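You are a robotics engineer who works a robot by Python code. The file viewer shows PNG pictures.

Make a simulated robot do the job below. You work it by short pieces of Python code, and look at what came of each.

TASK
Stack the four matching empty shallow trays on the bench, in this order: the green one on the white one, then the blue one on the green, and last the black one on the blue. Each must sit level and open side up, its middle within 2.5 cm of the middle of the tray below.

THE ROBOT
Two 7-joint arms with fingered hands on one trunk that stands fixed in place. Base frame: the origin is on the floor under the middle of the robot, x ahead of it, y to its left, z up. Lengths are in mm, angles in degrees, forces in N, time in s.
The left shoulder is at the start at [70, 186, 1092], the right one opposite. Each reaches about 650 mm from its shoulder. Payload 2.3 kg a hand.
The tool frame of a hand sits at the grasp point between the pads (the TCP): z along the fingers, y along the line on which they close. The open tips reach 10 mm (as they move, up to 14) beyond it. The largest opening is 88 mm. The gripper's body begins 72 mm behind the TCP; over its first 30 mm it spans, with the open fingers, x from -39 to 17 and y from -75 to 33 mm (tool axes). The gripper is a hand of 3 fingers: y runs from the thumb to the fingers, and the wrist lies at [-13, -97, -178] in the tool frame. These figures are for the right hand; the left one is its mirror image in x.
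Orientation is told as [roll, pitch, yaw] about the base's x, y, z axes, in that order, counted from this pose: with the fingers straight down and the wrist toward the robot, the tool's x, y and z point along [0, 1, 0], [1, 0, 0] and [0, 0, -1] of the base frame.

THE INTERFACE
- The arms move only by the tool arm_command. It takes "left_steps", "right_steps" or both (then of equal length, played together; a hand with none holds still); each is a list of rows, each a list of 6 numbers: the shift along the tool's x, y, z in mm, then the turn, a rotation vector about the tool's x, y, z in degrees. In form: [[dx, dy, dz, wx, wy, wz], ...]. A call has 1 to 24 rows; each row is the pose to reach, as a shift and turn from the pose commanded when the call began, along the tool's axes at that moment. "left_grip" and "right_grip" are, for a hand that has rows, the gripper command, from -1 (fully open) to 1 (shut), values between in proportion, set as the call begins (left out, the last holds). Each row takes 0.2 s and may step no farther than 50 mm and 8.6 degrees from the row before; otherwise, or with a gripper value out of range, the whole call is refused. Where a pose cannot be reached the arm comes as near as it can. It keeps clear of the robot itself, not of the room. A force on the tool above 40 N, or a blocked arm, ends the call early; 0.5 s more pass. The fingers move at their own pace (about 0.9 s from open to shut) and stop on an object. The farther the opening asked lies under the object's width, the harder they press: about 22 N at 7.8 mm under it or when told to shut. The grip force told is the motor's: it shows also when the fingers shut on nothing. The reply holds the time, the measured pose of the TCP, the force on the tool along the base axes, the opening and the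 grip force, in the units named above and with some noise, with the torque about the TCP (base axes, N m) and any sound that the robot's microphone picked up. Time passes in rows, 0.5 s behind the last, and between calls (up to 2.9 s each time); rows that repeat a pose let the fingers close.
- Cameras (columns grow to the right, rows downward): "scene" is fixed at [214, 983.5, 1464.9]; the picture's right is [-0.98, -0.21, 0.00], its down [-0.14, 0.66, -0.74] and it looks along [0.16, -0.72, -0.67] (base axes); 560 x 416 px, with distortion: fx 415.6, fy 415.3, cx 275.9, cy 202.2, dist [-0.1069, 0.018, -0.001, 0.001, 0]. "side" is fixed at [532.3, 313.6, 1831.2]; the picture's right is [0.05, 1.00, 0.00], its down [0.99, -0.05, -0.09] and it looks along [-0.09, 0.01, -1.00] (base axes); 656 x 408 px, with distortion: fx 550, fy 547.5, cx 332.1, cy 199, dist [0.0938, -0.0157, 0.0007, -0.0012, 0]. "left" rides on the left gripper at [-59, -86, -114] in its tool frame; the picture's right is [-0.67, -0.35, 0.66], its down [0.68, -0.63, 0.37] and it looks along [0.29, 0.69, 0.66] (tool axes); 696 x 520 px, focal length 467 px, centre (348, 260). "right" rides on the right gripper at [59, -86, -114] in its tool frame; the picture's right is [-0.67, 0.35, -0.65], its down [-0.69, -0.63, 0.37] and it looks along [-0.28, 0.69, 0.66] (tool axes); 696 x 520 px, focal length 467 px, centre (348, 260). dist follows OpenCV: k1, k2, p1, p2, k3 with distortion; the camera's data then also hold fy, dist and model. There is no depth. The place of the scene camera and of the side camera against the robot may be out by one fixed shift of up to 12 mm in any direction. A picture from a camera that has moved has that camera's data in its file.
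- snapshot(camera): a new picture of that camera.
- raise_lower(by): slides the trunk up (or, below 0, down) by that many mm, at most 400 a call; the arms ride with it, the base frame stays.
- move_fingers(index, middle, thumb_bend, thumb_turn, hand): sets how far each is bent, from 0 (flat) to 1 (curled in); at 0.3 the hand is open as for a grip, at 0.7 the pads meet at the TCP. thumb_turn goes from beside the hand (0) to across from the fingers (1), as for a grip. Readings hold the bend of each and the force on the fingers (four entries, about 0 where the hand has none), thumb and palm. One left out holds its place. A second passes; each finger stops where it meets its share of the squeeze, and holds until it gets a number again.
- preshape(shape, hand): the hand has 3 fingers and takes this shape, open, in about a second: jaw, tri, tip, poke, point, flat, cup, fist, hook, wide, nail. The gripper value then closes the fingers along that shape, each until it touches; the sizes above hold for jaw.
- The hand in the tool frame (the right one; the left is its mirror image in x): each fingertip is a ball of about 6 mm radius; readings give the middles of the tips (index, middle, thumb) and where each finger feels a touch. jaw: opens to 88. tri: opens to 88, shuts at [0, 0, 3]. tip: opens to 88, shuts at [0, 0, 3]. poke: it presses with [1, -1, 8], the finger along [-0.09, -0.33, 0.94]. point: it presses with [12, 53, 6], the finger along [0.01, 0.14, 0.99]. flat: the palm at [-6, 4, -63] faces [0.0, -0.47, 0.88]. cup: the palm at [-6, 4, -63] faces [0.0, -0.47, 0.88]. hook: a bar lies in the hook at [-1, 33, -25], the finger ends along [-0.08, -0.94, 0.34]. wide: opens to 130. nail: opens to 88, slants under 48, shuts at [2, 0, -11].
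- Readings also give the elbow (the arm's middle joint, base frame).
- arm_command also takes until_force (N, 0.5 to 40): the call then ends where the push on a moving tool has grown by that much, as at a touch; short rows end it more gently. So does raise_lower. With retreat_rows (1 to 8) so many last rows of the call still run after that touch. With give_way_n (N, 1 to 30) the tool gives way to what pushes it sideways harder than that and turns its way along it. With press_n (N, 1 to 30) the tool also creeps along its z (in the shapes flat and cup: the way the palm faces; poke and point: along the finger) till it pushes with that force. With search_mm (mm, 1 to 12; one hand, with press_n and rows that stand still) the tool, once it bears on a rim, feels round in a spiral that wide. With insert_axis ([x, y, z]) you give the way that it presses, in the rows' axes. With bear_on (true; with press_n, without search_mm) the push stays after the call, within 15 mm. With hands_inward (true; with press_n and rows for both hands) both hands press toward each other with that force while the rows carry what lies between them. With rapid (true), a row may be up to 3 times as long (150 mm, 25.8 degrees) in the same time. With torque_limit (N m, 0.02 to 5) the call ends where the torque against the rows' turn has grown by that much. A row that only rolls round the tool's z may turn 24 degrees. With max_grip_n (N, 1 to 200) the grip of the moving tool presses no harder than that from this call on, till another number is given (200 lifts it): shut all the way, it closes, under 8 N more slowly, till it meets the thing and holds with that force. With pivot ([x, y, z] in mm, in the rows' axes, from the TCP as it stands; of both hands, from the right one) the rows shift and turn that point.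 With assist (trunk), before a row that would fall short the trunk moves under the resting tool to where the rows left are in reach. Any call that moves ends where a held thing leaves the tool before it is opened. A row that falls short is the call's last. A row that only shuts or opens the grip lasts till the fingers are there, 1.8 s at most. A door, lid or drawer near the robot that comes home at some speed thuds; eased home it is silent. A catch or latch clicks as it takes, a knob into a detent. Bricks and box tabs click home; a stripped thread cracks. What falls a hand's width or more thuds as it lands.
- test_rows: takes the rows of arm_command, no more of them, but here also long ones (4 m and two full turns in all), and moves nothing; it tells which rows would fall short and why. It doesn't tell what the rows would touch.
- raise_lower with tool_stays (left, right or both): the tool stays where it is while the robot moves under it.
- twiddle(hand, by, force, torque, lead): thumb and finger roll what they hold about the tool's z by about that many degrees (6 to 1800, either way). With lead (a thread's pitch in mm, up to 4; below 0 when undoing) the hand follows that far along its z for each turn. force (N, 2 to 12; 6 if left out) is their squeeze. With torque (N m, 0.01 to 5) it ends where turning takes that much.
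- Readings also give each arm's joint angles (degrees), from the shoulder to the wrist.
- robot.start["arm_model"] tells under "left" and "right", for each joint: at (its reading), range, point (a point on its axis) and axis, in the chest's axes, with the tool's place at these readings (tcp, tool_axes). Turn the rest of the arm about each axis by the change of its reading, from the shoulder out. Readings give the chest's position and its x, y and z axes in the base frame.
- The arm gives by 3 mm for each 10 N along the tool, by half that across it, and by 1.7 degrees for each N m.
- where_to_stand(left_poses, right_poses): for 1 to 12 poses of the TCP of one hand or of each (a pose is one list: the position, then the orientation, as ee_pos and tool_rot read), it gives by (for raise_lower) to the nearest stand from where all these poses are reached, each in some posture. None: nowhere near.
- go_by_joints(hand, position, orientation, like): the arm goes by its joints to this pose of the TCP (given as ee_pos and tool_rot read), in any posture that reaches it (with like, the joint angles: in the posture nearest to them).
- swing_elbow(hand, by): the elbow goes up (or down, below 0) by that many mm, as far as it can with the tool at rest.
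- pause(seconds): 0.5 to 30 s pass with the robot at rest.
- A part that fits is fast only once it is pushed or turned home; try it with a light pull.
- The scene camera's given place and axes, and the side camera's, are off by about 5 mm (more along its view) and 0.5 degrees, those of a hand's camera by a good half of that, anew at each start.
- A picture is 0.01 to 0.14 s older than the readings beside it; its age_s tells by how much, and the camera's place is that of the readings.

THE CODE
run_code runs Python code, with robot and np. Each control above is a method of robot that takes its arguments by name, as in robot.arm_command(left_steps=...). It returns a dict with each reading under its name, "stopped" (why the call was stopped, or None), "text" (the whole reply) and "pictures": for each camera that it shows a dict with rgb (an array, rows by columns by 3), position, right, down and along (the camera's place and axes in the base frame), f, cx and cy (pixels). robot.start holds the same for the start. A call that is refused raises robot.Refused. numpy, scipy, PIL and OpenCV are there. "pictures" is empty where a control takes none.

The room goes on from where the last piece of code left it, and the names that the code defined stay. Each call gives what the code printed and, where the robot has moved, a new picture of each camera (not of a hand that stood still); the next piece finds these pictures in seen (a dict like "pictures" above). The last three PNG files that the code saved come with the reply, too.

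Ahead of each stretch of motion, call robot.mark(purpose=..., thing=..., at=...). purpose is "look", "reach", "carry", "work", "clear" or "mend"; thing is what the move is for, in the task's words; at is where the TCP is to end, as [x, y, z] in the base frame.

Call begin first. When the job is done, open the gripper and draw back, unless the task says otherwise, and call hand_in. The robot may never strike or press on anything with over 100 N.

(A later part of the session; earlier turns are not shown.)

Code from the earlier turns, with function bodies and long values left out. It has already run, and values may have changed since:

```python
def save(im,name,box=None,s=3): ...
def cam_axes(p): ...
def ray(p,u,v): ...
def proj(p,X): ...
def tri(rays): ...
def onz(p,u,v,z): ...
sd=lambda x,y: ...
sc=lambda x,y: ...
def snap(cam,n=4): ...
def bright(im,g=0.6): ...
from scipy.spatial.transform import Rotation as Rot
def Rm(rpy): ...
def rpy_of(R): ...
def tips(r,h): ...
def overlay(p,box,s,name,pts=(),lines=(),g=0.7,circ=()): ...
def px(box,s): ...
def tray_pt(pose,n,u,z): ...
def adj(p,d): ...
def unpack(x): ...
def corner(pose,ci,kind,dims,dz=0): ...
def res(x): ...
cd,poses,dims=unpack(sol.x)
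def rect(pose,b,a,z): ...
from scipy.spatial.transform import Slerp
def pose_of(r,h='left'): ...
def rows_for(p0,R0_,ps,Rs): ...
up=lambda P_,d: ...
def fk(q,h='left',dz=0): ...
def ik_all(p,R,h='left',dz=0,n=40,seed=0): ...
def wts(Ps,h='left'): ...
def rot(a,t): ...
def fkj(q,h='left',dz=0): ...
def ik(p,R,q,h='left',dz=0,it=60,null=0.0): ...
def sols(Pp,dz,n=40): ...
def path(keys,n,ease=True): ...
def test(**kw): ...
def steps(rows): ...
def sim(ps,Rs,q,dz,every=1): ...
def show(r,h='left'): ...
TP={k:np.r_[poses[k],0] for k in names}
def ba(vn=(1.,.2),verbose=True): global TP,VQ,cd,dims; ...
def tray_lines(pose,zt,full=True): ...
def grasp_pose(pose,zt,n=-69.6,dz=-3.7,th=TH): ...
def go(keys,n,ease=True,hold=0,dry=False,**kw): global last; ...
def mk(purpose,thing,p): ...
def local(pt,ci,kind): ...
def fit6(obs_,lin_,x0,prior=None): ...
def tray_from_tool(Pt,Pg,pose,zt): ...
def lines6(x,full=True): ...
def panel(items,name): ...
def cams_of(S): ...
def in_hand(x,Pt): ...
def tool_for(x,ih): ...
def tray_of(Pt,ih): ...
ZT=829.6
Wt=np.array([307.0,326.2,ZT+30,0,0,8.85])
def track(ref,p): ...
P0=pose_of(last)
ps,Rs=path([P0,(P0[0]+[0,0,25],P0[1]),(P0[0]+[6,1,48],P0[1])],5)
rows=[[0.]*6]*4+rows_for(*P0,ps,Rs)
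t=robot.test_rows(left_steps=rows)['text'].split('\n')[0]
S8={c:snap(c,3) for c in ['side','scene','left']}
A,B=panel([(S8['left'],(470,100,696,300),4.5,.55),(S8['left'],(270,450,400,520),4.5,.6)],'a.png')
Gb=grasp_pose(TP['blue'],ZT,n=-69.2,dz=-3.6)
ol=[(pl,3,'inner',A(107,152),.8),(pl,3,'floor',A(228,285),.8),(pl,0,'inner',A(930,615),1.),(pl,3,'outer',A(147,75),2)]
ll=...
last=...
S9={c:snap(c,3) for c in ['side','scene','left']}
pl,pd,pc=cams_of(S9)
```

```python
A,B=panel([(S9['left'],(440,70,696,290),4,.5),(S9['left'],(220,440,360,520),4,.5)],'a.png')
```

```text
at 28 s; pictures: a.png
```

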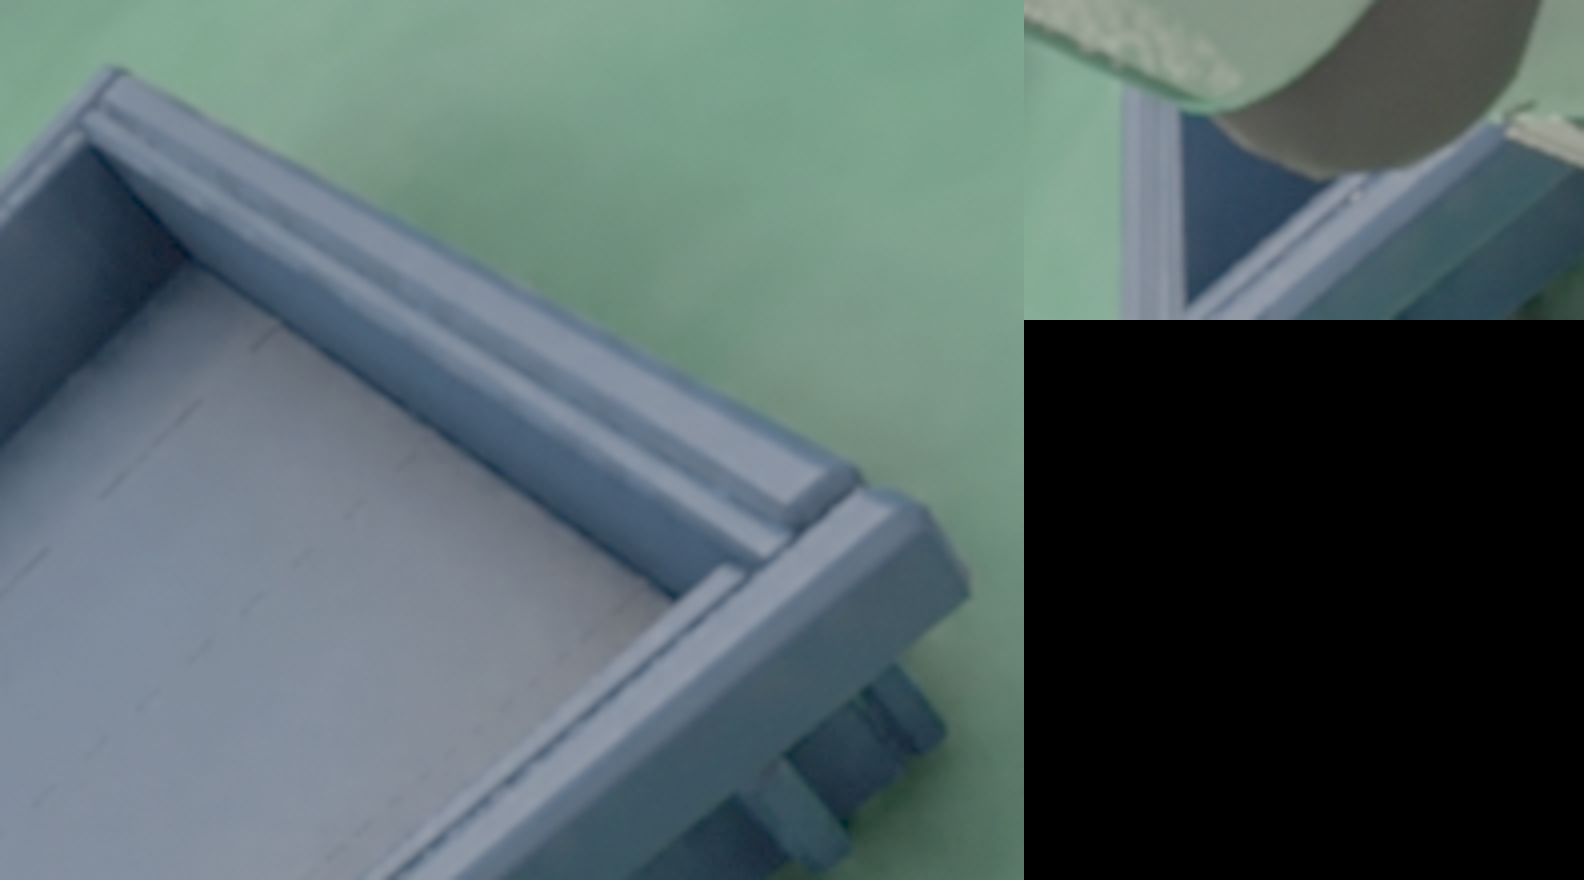

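```python
ol=[(pl,3,'inner',A(88,143),.8),(pl,3,'floor',A(192,260),.8),(pl,0,'inner',A(725,560),1.),(pl,3,'outer',A(115,62),2),(pl,1,'inner',B(1187,304),1)]
ll=[(pl,3,'floor',A(675,600),.8),(pl,2,'inner',A(2,225),1),(pl,0,'inner',A(365,877),1),(pl,1,'inner',B(1182,120),1),(pl,2,'floor',A(2,448),1)]
xb0=np.array([*TP['blue'][:2],ZT,0,0,TP['blue'][2]])
xblue=fit6(ol,ll,xb0,prior=np.array([10,10,2,.15,.15,3])); print(xb0)
assert np.abs(xblue-xb0)[:3].max()<4
Gb=grasp_pose([xblue[0],xblue[1],xblue[5]],xblue[2],n=-69.2,dz=-3.6); print(Gb[0])
mk('reach','blue tray',Gb[0])
ok=go([up(Gb,18),Gb],5,until_force=6)
if ok and not last['stopped']:
    Tt=tips(last,'left'); print(Rot.from_euler('z',-xblue[5],degrees=True).apply(Tt-xblue[:3]))
    err=Gb[0]-pose_of(last)[0]; print('err',err)
    if np.abs(err).max()<3:
        go([(Gb[0],pose_of(last)[1])],1,hold=5,left_grip=1); print(last.get('left_touch'))
```

```text
fit [635.09 294.99 828.47   0.01  -0.14  44.98] sd [0.31 0.3  0.32 0.13 0.16 0.17] res [-0.6 -1.2  1.3  0.1 -0.1  0.   0.   1.4 -0.2  0.4 -0.  -0.4 -1.9 -0.1 -1.2  0.  -0.1 -0.6  0.1 -0.9 -0. ]
[634.95 295.85 829.6    0.     0.    45.08]
[586.14 246.08 824.87]
t 30.2 stopped None pos [584.8, 247.5, 825.4] rot [0.1, -14.1, 45.1] F [0.1, -0.2, -0.1] T [-0.02, 0.01, 0.0] gap 31.9 gf 0.1
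  q [90.6, -2.2, 3.9, 41.0, 99.4, 38.5, -71.0] elb [300.1, 174.4, 1095.2] chest [4.5, -0.9, 1115.3] tips [[-5.0, 21.3, 3.2], [9.1, 20.8, 3.1], [0.6, -23.4, 2.2]] ff [0.0, 0.1, 0.0, 0.0, 0.0, 0.0]
[[-47.69  -3.    -0.99]
 [-48.24  11.1   -0.99]
 [-91.3    2.51 -10.9 ]]
err [ 1.34 -1.42 -0.53]
t 31.9 stopped None pos [587.7, 247.1, 826.2] rot [0.1, -14.1, 45.1] F [-0.3, -0.1, -0.1] T [0.0, -0.03, -0.03] gap 9.0 gf 21.7
  q [90.0, -2.2, 4.6, 39.5, 100.1, 39.0, -72.4] elb [298.0, 175.4, 1092.9] chest [4.6, -0.9, 1115.3] tips [[-5.5, 7.6, 3.2], [10.6, 8.6, 3.5], [0.4, -11.0, 1.3]] ff [3.3, 2.0, 0.0, 0.0, 5.7, 0.0]
[[-5.4, 4.1, 1.9], [10.3, 4.0, 2.1], [0.2, -7.3, 2.7]]
at 32 s; pictures: scene, left, side
```

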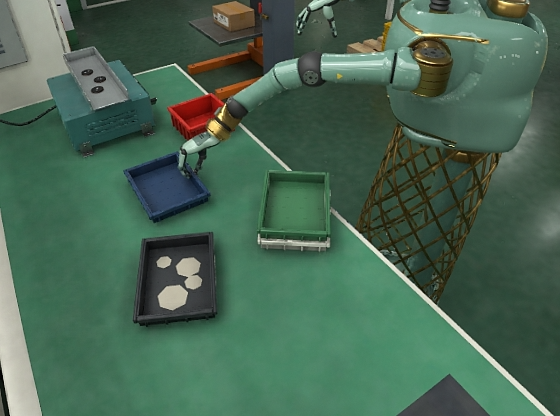

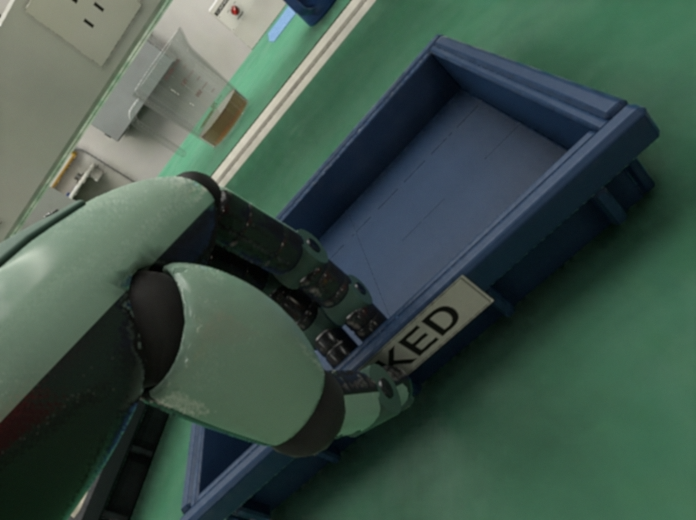

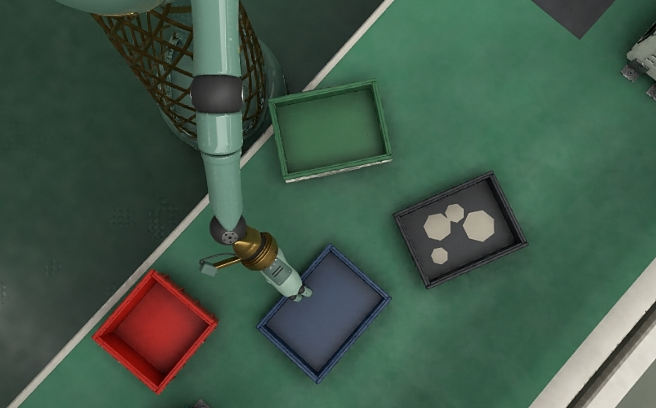

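```python
last=robot.pause(seconds=0.5); show(last); print(last['left_touch'],last['left_bend'])
S10=snap('left',2)
overlay(adj(S10,cd['left']),(150,0,696,520),2.2,'a.png',lines=lines6(xblue),circ=[tips(last,'left')])
```

```text
t 32.4 stopped None pos [587.7, 247.2, 826.1] rot [0.1, -14.0, 45.2] F [0.2, 0.5, 0.4] T [0.01, -0.01, 0.05] gap 5.2 gf 22.5
  q [89.9, -2.1, 4.6, 39.3, 100.1, 39.1, -72.4] elb [298.9, 174.6, 1092.3] chest [4.5, -0.8, 1115.3] tips [[-7.4, 7.0, 3.0], [10.6, 8.6, 3.5], [-1.1, -9.1, 2.2]] ff [13.9, 7.1, 0.0, 0.0, 21.0, 0.0]
[[-6.5, 4.4, 2.0], [9.9, 4.9, 2.4], [-1.1, -6.5, 2.9]] [0.69, 0.69, 0.66, 1.0]
at 32 s; pictures: scene, left, side, a.png
```

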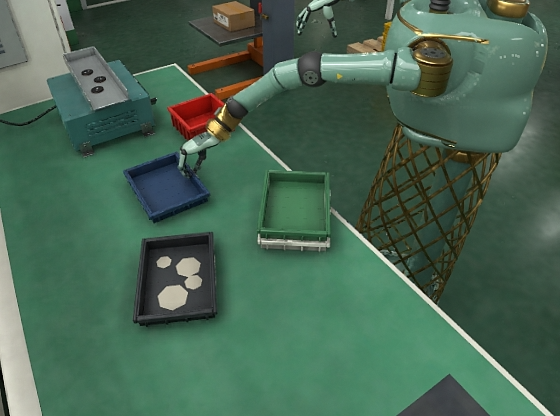

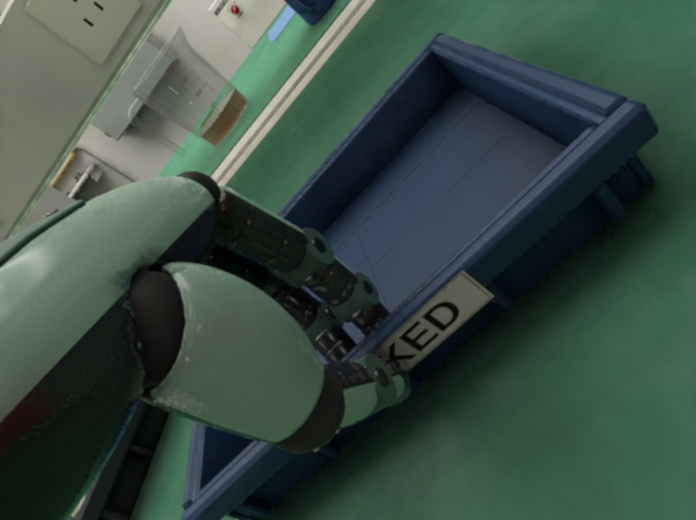

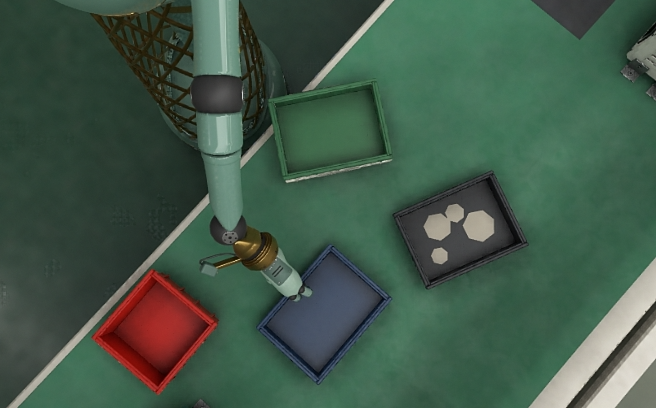

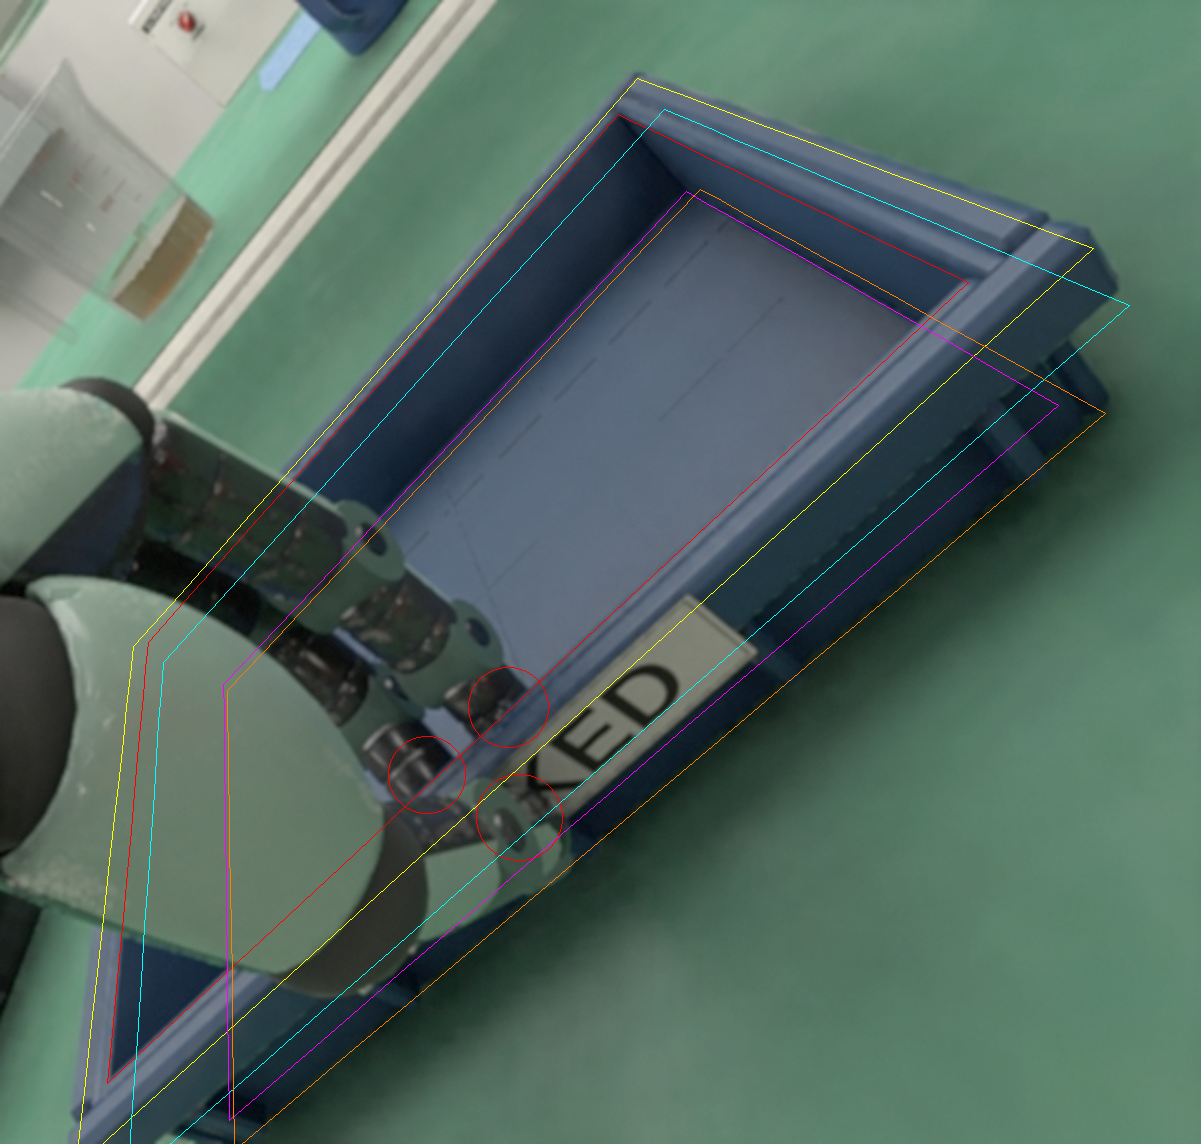

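```python
Pgrasp=pose_of(last); IH=in_hand(xblue,Pgrasp)
Gt=np.array([306.6,326.9,ZT+60,0,0,8.4])
mk('carry','blue tray',tool_for(Gt,IH)[0])
last=robot.raise_lower(by=125); show(last); print(last.get('left_touch'))
S11={c:snap(c,3) for c in ['side','scene','left']}; pl,pd,pc=cams_of(S11)
A,B=panel([(S11['left'],(410,10,696,260),4,.5),(S11['left'],(160,410,290,520),4,.5)],'a.png')
```

```text
t 34.5 stopped None pos [586.2, 246.3, 949.4] rot [0.0, -13.9, 45.1] F [-0.1, 0.3, -1.3] T [-0.09, 0.05, 0.04] gap 6.1 gf 22.1
  q [90.2, -2.0, 4.9, 40.0, 99.6, 39.1, -72.1] elb [296.6, 175.8, 1216.7] chest [5.1, -1.1, 1240.7] tips [[-7.4, 7.0, 3.0], [10.6, 8.6, 3.5], [-0.4, -10.0, 1.4]] ff [14.3, 7.6, 0.0, 0.1, 21.8, 0.1]
[[-6.7, 4.0, 2.1], [9.4, 5.0, 2.4], [0.1, -6.3, 2.4]]
at 35 s; pictures: scene, right, left, side, a.png
```

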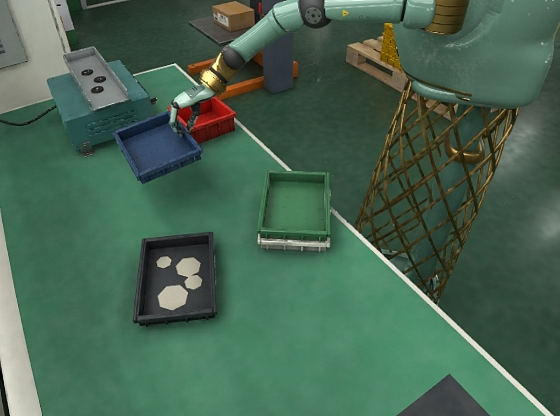

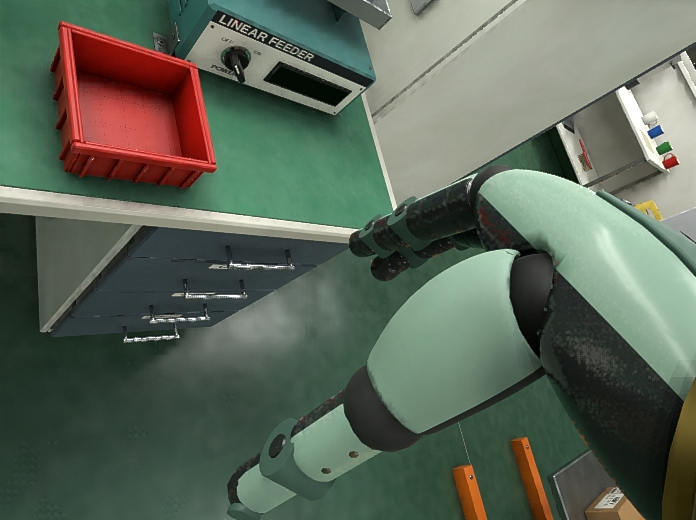

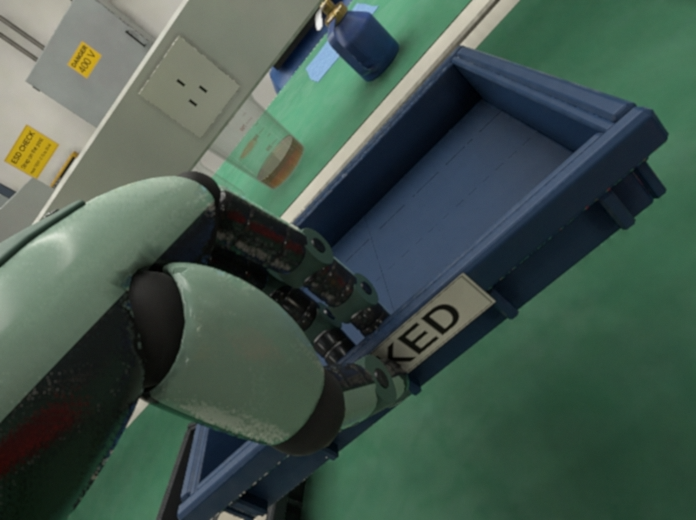

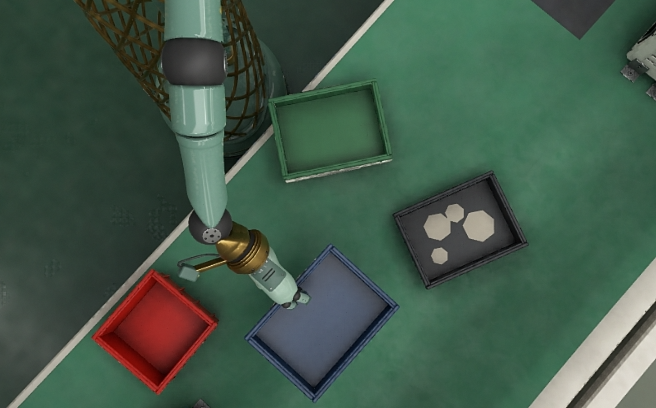

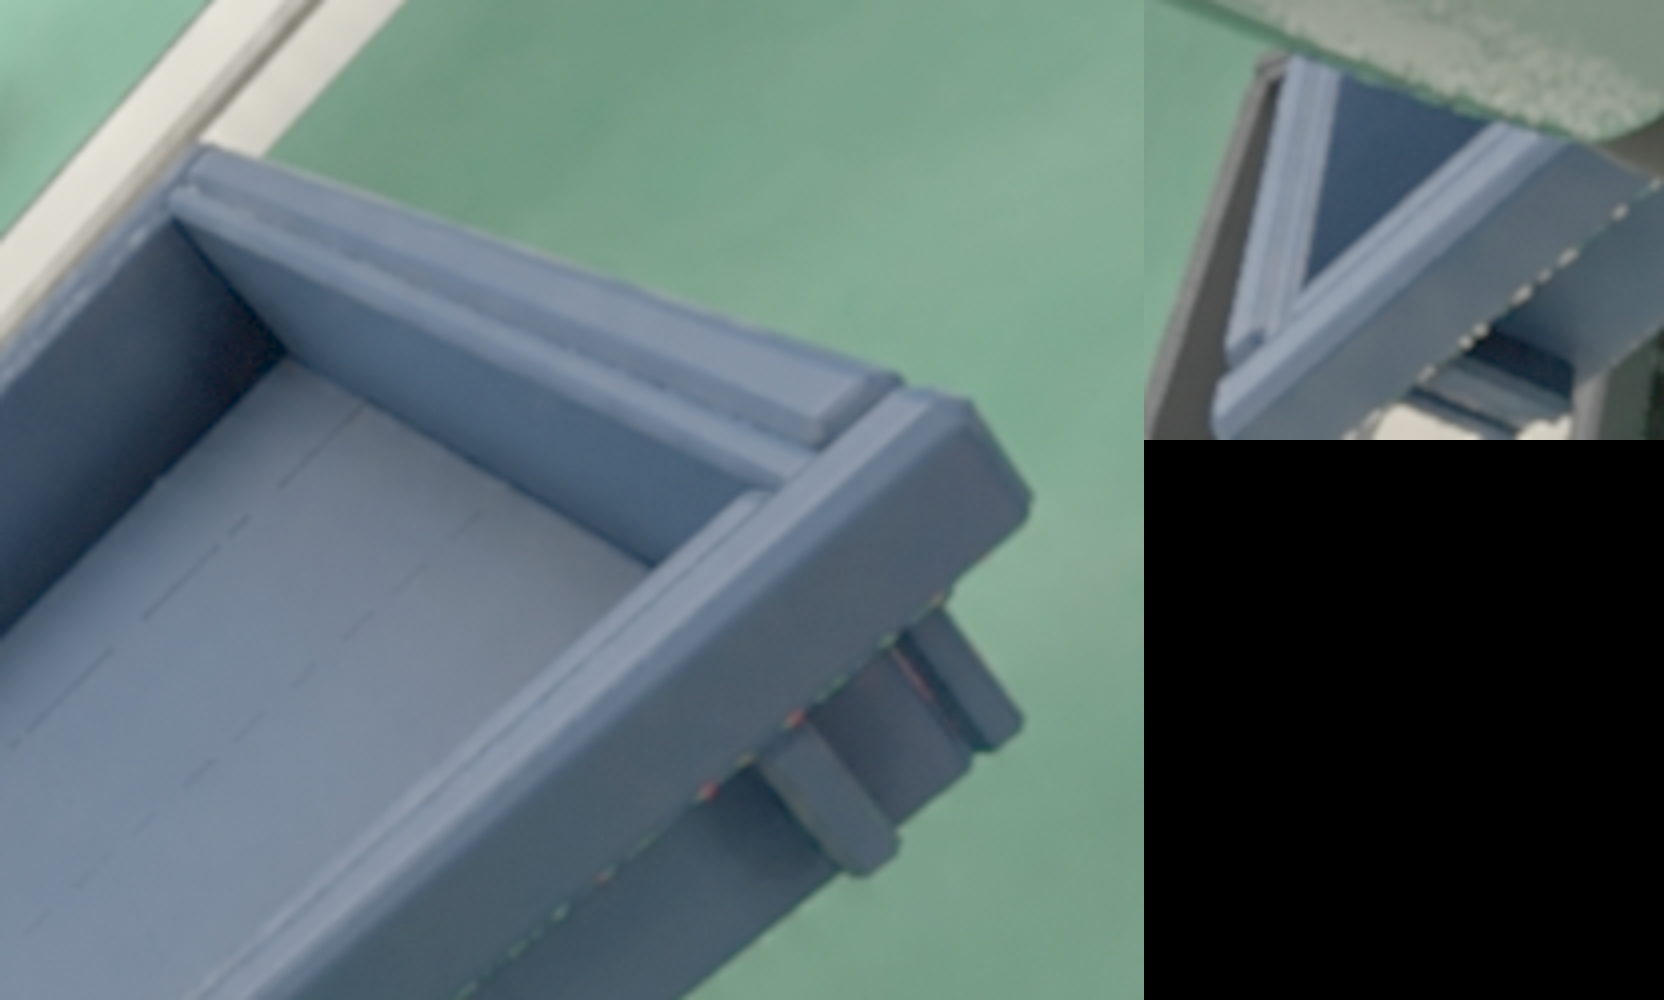

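```python
ol=[(pl,3,'inner',A(173,218),.8),(pl,3,'floor',A(287,352),.8),(pl,0,'inner',A(748,487),1.),(pl,3,'outer',A(203,138),2),(pl,1,'inner',B(1302,292),1)]
ll=[(pl,3,'floor',A(655,570),.8),(pl,2,'inner',A(2,385),1),(pl,0,'inner',A(192,995),1),(pl,1,'inner',B(1340,75),1),(pl,2,'floor',A(2,638),1)]
xh=fit6(ol,ll,tray_of(pose_of(last),IH)); assert abs(xh[4])<10
IH=in_hand(xh,pose_of(last)); ref=(S11['left'],[o[1:] for o in ol],[o[1:] for o in ll])
Pp=tool_for(Gt,IH); print(Pp[0],rpy_of(Pp[1]))
via=(np.array([400,290,940.]),Slerp([0,1],Rot.from_matrix([pose_of(last)[1],Pp[1]]))(.6).as_matrix())
mk('carry','blue tray',Pp[0])
if go([via,up(Pp,22)],15):
    S12={c:snap(c,3) for c in ['side','scene','left']}; pl,pd,pc=cams_of(S12)
    print(tray_of(pose_of(last),IH))
    A,B=panel([(S12['left'],(410,20,696,320),3.6,.55),(S12['left'],(160,410,350,520),3.6,.55)],'a.png')
    E,=panel([(S12['side'],(250,55,410,200),7,.7)],'b.png')
    F,=panel([(S12['scene'],(245,140,350,260),9,.7)],'c.png')
```

```text
fit [636.98 293.03 947.51   0.85   4.23  43.42] sd [0.34 0.29 0.27 0.23 0.21 0.24] res [-2.1 -1.9  0.6  0.8  0.5  0.8  0.2  1.4  0.1  0.1  0.3  0.1 -2.4 -0.2 -0.3]
[238.25 317.73 886.37] [ -1.03 -18.1   10.39]
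t 38.7 stopped None pos [237.5, 319.4, 908.3] rot [-1.2, -18.2, 10.2] F [0.0, 0.3, -2.0] T [-0.04, 0.11, 0.01] gap 6.0 gf 22.0
  q [77.7, 31.8, -21.4, 128.6, -31.3, 111.0, 4.0] elb [252.2, 313.1, 1178.4] chest [3.8, 0.6, 1242.6] tips [[-4.9, 7.2, 3.1], [9.4, 6.2, 1.8], [-0.9, -10.3, 0.8]] ff [14.7, 6.6, 0.0, 0.0, 21.5, 0.0]
[305.88 328.29 911.65  -0.16  -0.1    8.15]
at 39 s; pictures: scene, left, side, a.png, b.png, c.png
```

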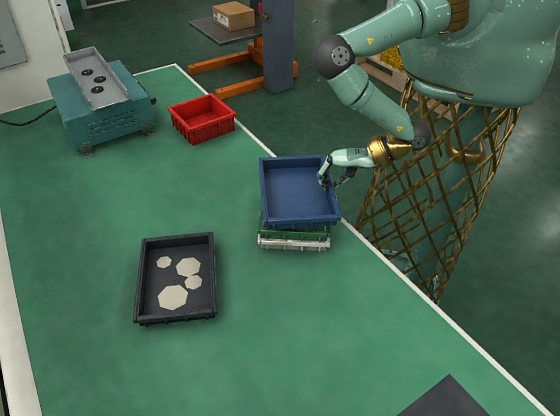

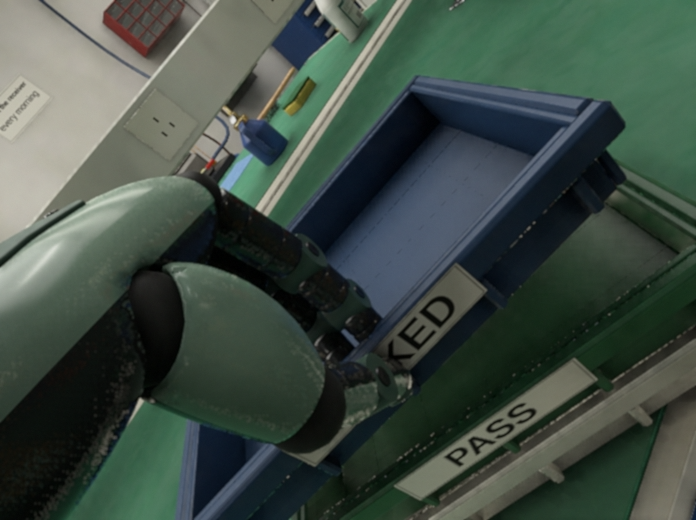

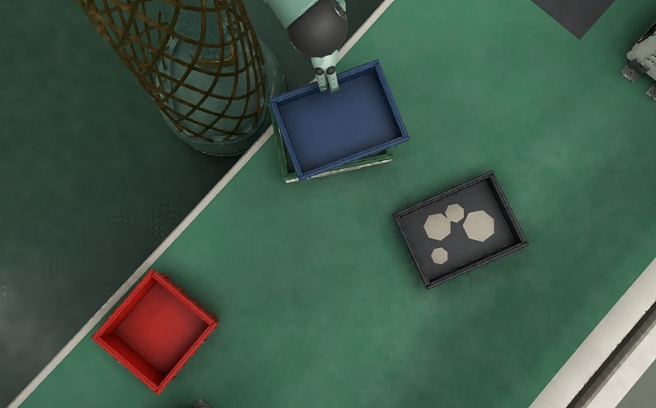

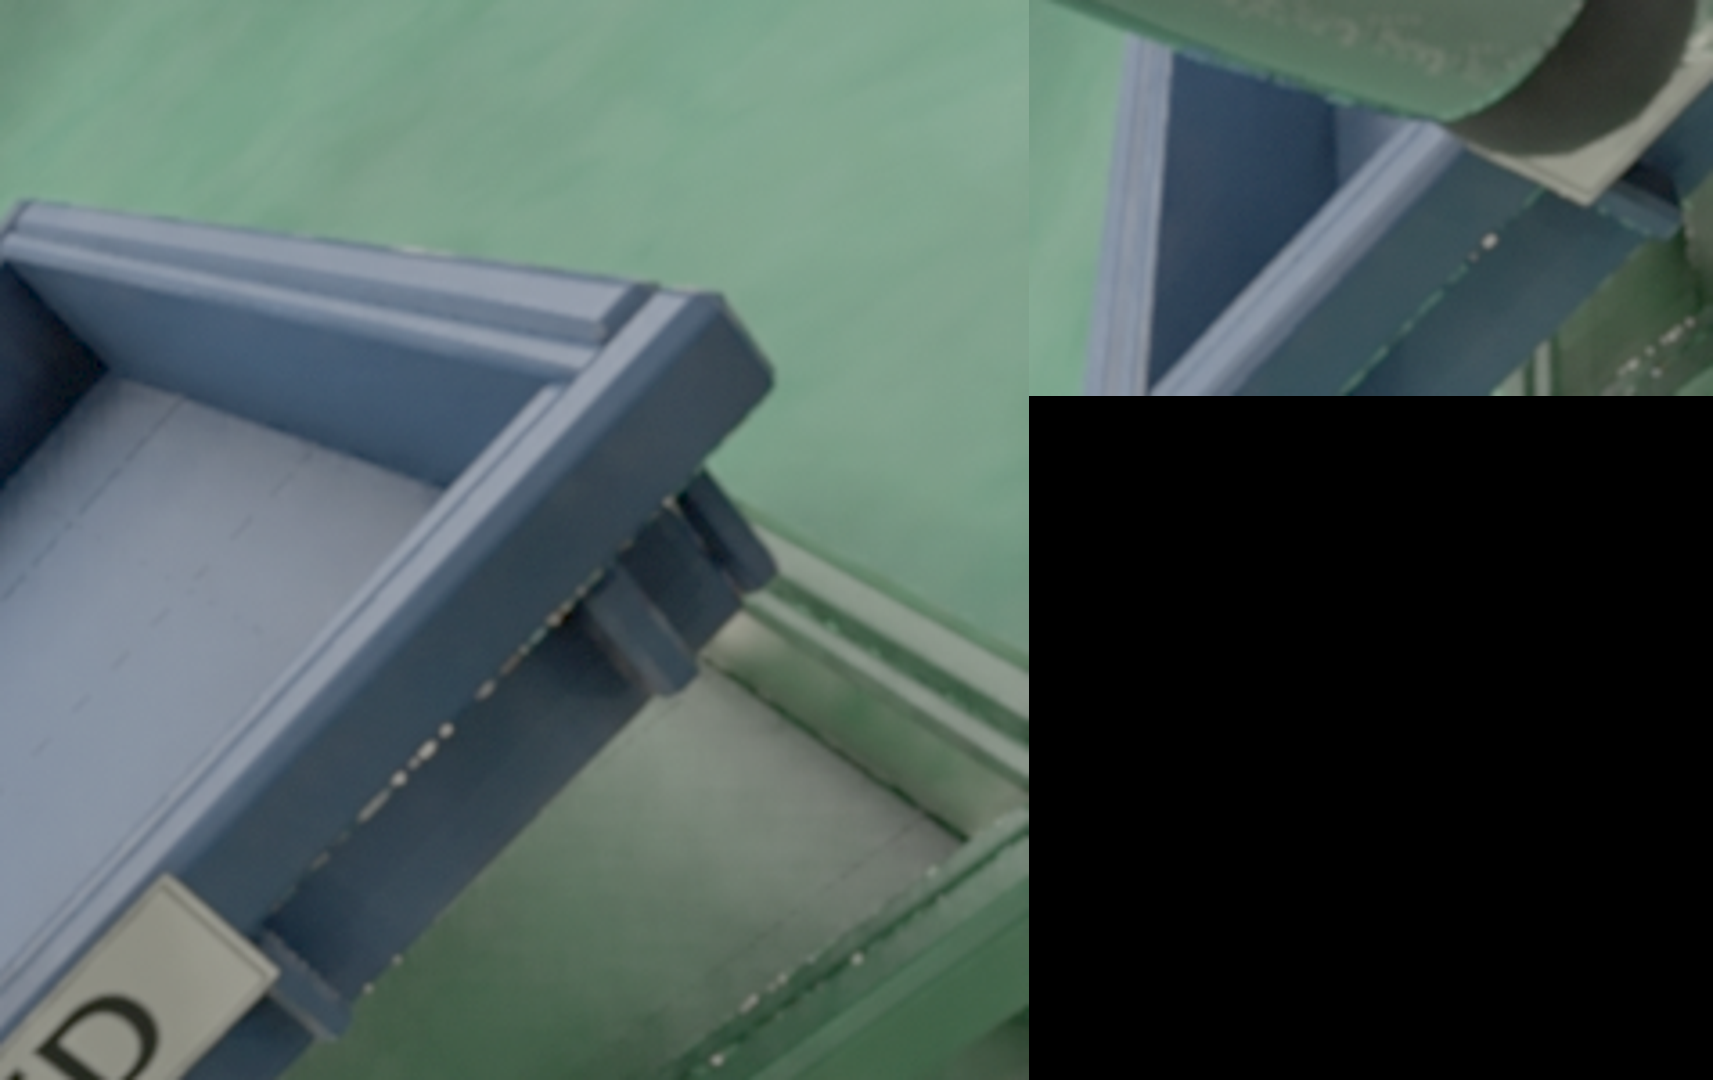

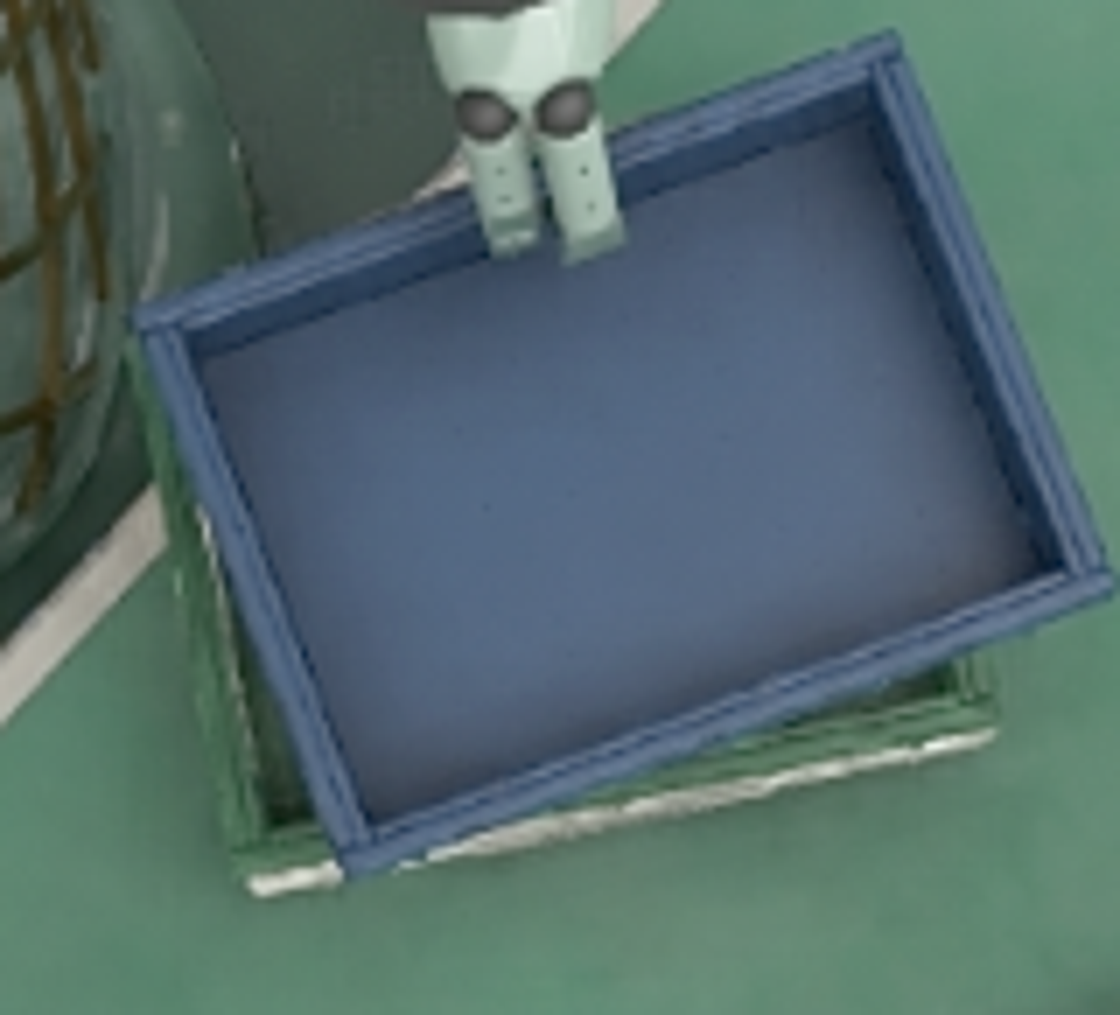

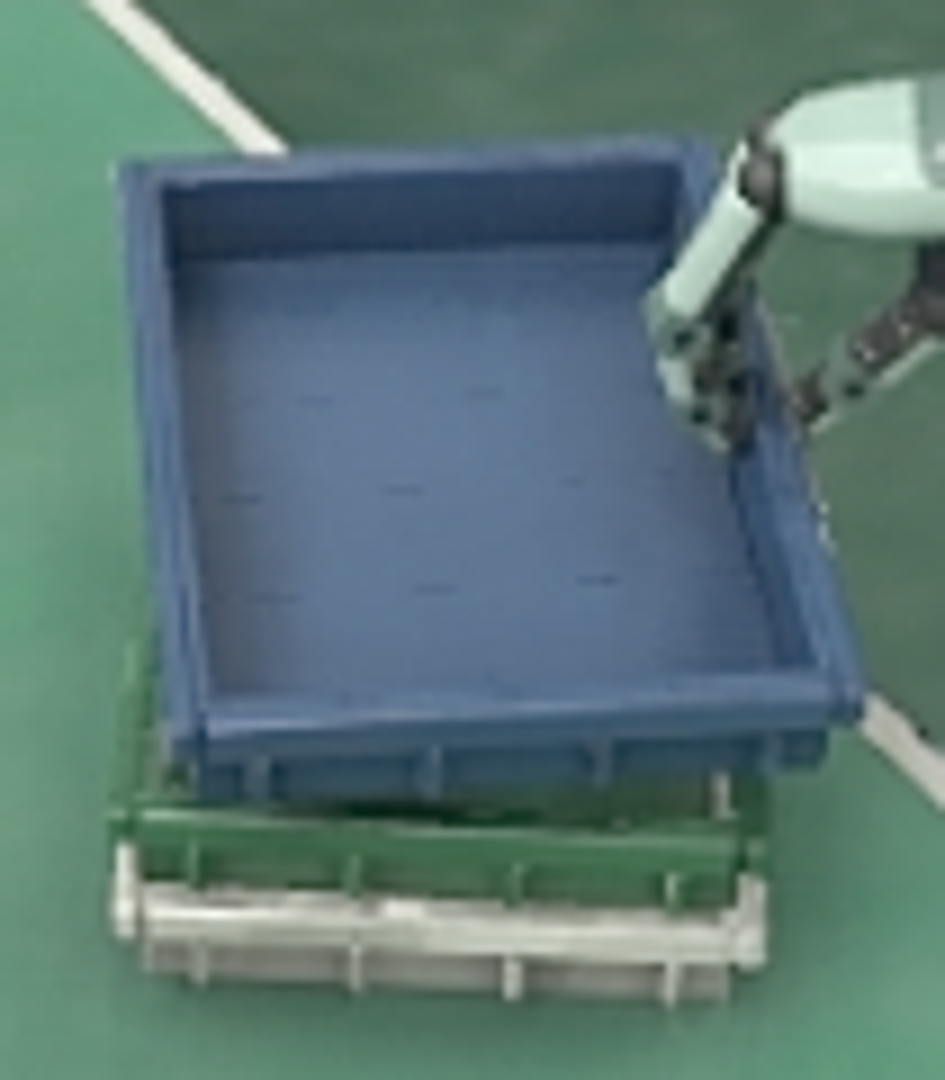

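```python
ol=[(pl,3,'inner',A(5,258),.8),(pl,3,'floor',A(110,370),.8),(pl,0,'inner',A(547,383),1.),(pl,3,'outer',A(22,196),2),(pl,1,'inner',B(1148,391),1.)]
ll=[(pl,3,'floor',A(445,488),.8),(pl,0,'inner',A(2,962),1),(pl,1,'inner',B(1172,55),1),(pl,2,'floor',A(2,488),1)]
of=[(pd,1,'outer',E(897,27),.7),(pd,2,'outer',E(1122,592),.8),(pd,3,'outer',E(348,883),.7),(pd,0,'outer',E(125,310),.7),
(pd,1,'inner',E(872,73),.7),(pd,2,'inner',E(1068,570),.7),(pd,3,'inner',E(373,832),.7),(pd,0,'inner',E(182,333),.7),
(pc,0,'outer',F(712,135),.9),(pc,1,'outer',F(868,695),.9),(pc,3,'outer',F(117,163),.9),(pc,0,'inner',F(680,160),.9),(pc,1,'inner',F(818,666),.9),(pc,3,'inner',F(162,188),.9),(pc,2,'inner',F(210,700),.9)]
xg=tray_of(pose_of(last),IH)
xa=fit6(ol,ll,xg); xb=fit6(of,[],xg); xh=fit6(ol+of,ll,xg)
xl=fit6([(pl,0,'inner',A(1020,808),1.5)],[(pl,3,'inner',A(1020,788),1),(pl,3,'inner',A(745,607),1),(pl,3,'floor',A(968,840),1),(pl,3,'floor',A(705,660),1),(pl,0,'inner',A(665,1062),1),(pl,1,'inner',B(1555,385),1.5)],Gt-[0,0,30,0,0,0],prior=np.array([10,10,2,.1,.1,3]))
assert np.abs(xa-xb)[:3].max()<4
IH=in_hand(xh,pose_of(last)); ref=(S12['left'],[o[1:] for o in ol if o[2]!='outer'],[o[1:] for o in ll[:3]])
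Gt=np.array([306.5,326.7,ZT+60,0,0,8.4])
Pp=tool_for(Gt,IH); print(Pp[0],rpy_of(Pp[1]))
mk('carry','blue tray',Pp[0])
if go([up(Pp,4)],7):
    S13={c:snap(c,3) for c in ['side','scene','left']}; pl,pd,pc=cams_of(S13)
    xg=tray_of(pose_of(last),IH); print(xg)
    xa=fit6(*track(ref,pl),xg)
    overlay(pl,(150,0,696,520),2.2,'a.png',lines=lines6(xa)+lines6(Gt-[0,0,30,0,0,0],False))
    overlay(pc,(245,140,350,260),8,'b.png',lines=lines6(xa,False))
    overlay(pd,(250,55,410,200),7,'c.png',lines=lines6(xa,False))
```

```text
fit [305.01 341.44 912.17  -0.24  -1.02  17.33] sd [0.36 0.2  0.25 0.2  0.2  0.21] res [-1.1 -1.1  0.   0.1  0.1 -0.   0.7  1.3 -0.2 -0.1 -0.2  0.  -0.3 -0.8]
fit [303.6  341.42 914.33  -0.45   0.31  17.29] sd [0.48 0.48 1.03 0.61 0.79 0.22] res [-0.1  0.9 -0.8 -0.1  0.1 -0.9  1.7  0.6  0.6  1.3 -0.2 -0.4 -0.3 -0.8  0.3  0.3 -0.2 -0.1  0.5 -0.4  0.2  0.6 -0.1 -0.6  0.2 -0.7 -0.3 -0.3  0.7
  0.1]
fit [304.11 341.34 912.51  -0.38  -0.87  17.27] sd [0.42 0.19 0.27 0.21 0.21 0.16] res [-1.1 -1.4  0.3 -0.1  0.3 -0.6  0.7  1.2 -1.5  2.  -0.3  2.3 -0.8  0.3  0.  -0.4  2.   1.8  0.4  2.6 -0.2  0.1 -0.4 -0.3  0.6  1.4 -0.6  1.2 -0.1
  0.9  0.   0.7 -0.4  0.7 -0.3  0.5 -0.5 -0.1  0.4  0.2  0.2  0.1  0.2 -0.9]
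fit [305.6  326.25 859.63   0.    -0.     7.98] sd [1.23 0.49 0.81 0.1  0.1  0.72] res [ 1.  -1.9 -1.1 -2.1  0.1  0.6 -0.1  0.  -0.1 -0.1  0.   0.  -0.  -0.1]
[237.25 315.3  886.45] [ -0.92 -17.29   1.25]
t 40.5 stopped None pos [240.2, 316.5, 888.1] rot [-0.9, -17.2, 1.7] F [-0.6, 0.4, -1.1] T [0.01, 0.1, 0.06] gap 5.3 gf 21.5
  q [80.0, 39.6, -19.9, 123.2, -44.0, 101.9, -6.1] elb [233.0, 336.2, 1187.2] chest [3.5, 1.2, 1236.9] tips [[-4.9, 7.2, 3.1], [9.7, 7.0, 3.5], [0.9, -9.6, 2.6]] ff [13.5, 6.9, 0.1, 0.0, 20.2, 0.0]
[309.37 328.45 891.15   0.03   0.09   8.86]
shift [[20.299999237060547, -14.600000381469727], [20.399999618530273, -12.5], [17.899999618530273, 6.699999809265137], [2.299999952316284, -20.299999237060547], [21.100000381469727, 0.20000000298023224], [27.299999237060547, -20.200000762939453], [4.0, 1.600000023841858]]
fit [307.68 321.12 892.44   0.52   0.17   3.82] sd [0.39 0.19 0.27 0.2  0.21 0.2 ] res [-0.5 -0.5  0.3  0.4  0.  -0.4 -0.3 -0.2 -0.5  0.4 -0.5]
at 40 s; pictures: scene, left, side, a.png, b.png, c.png
```

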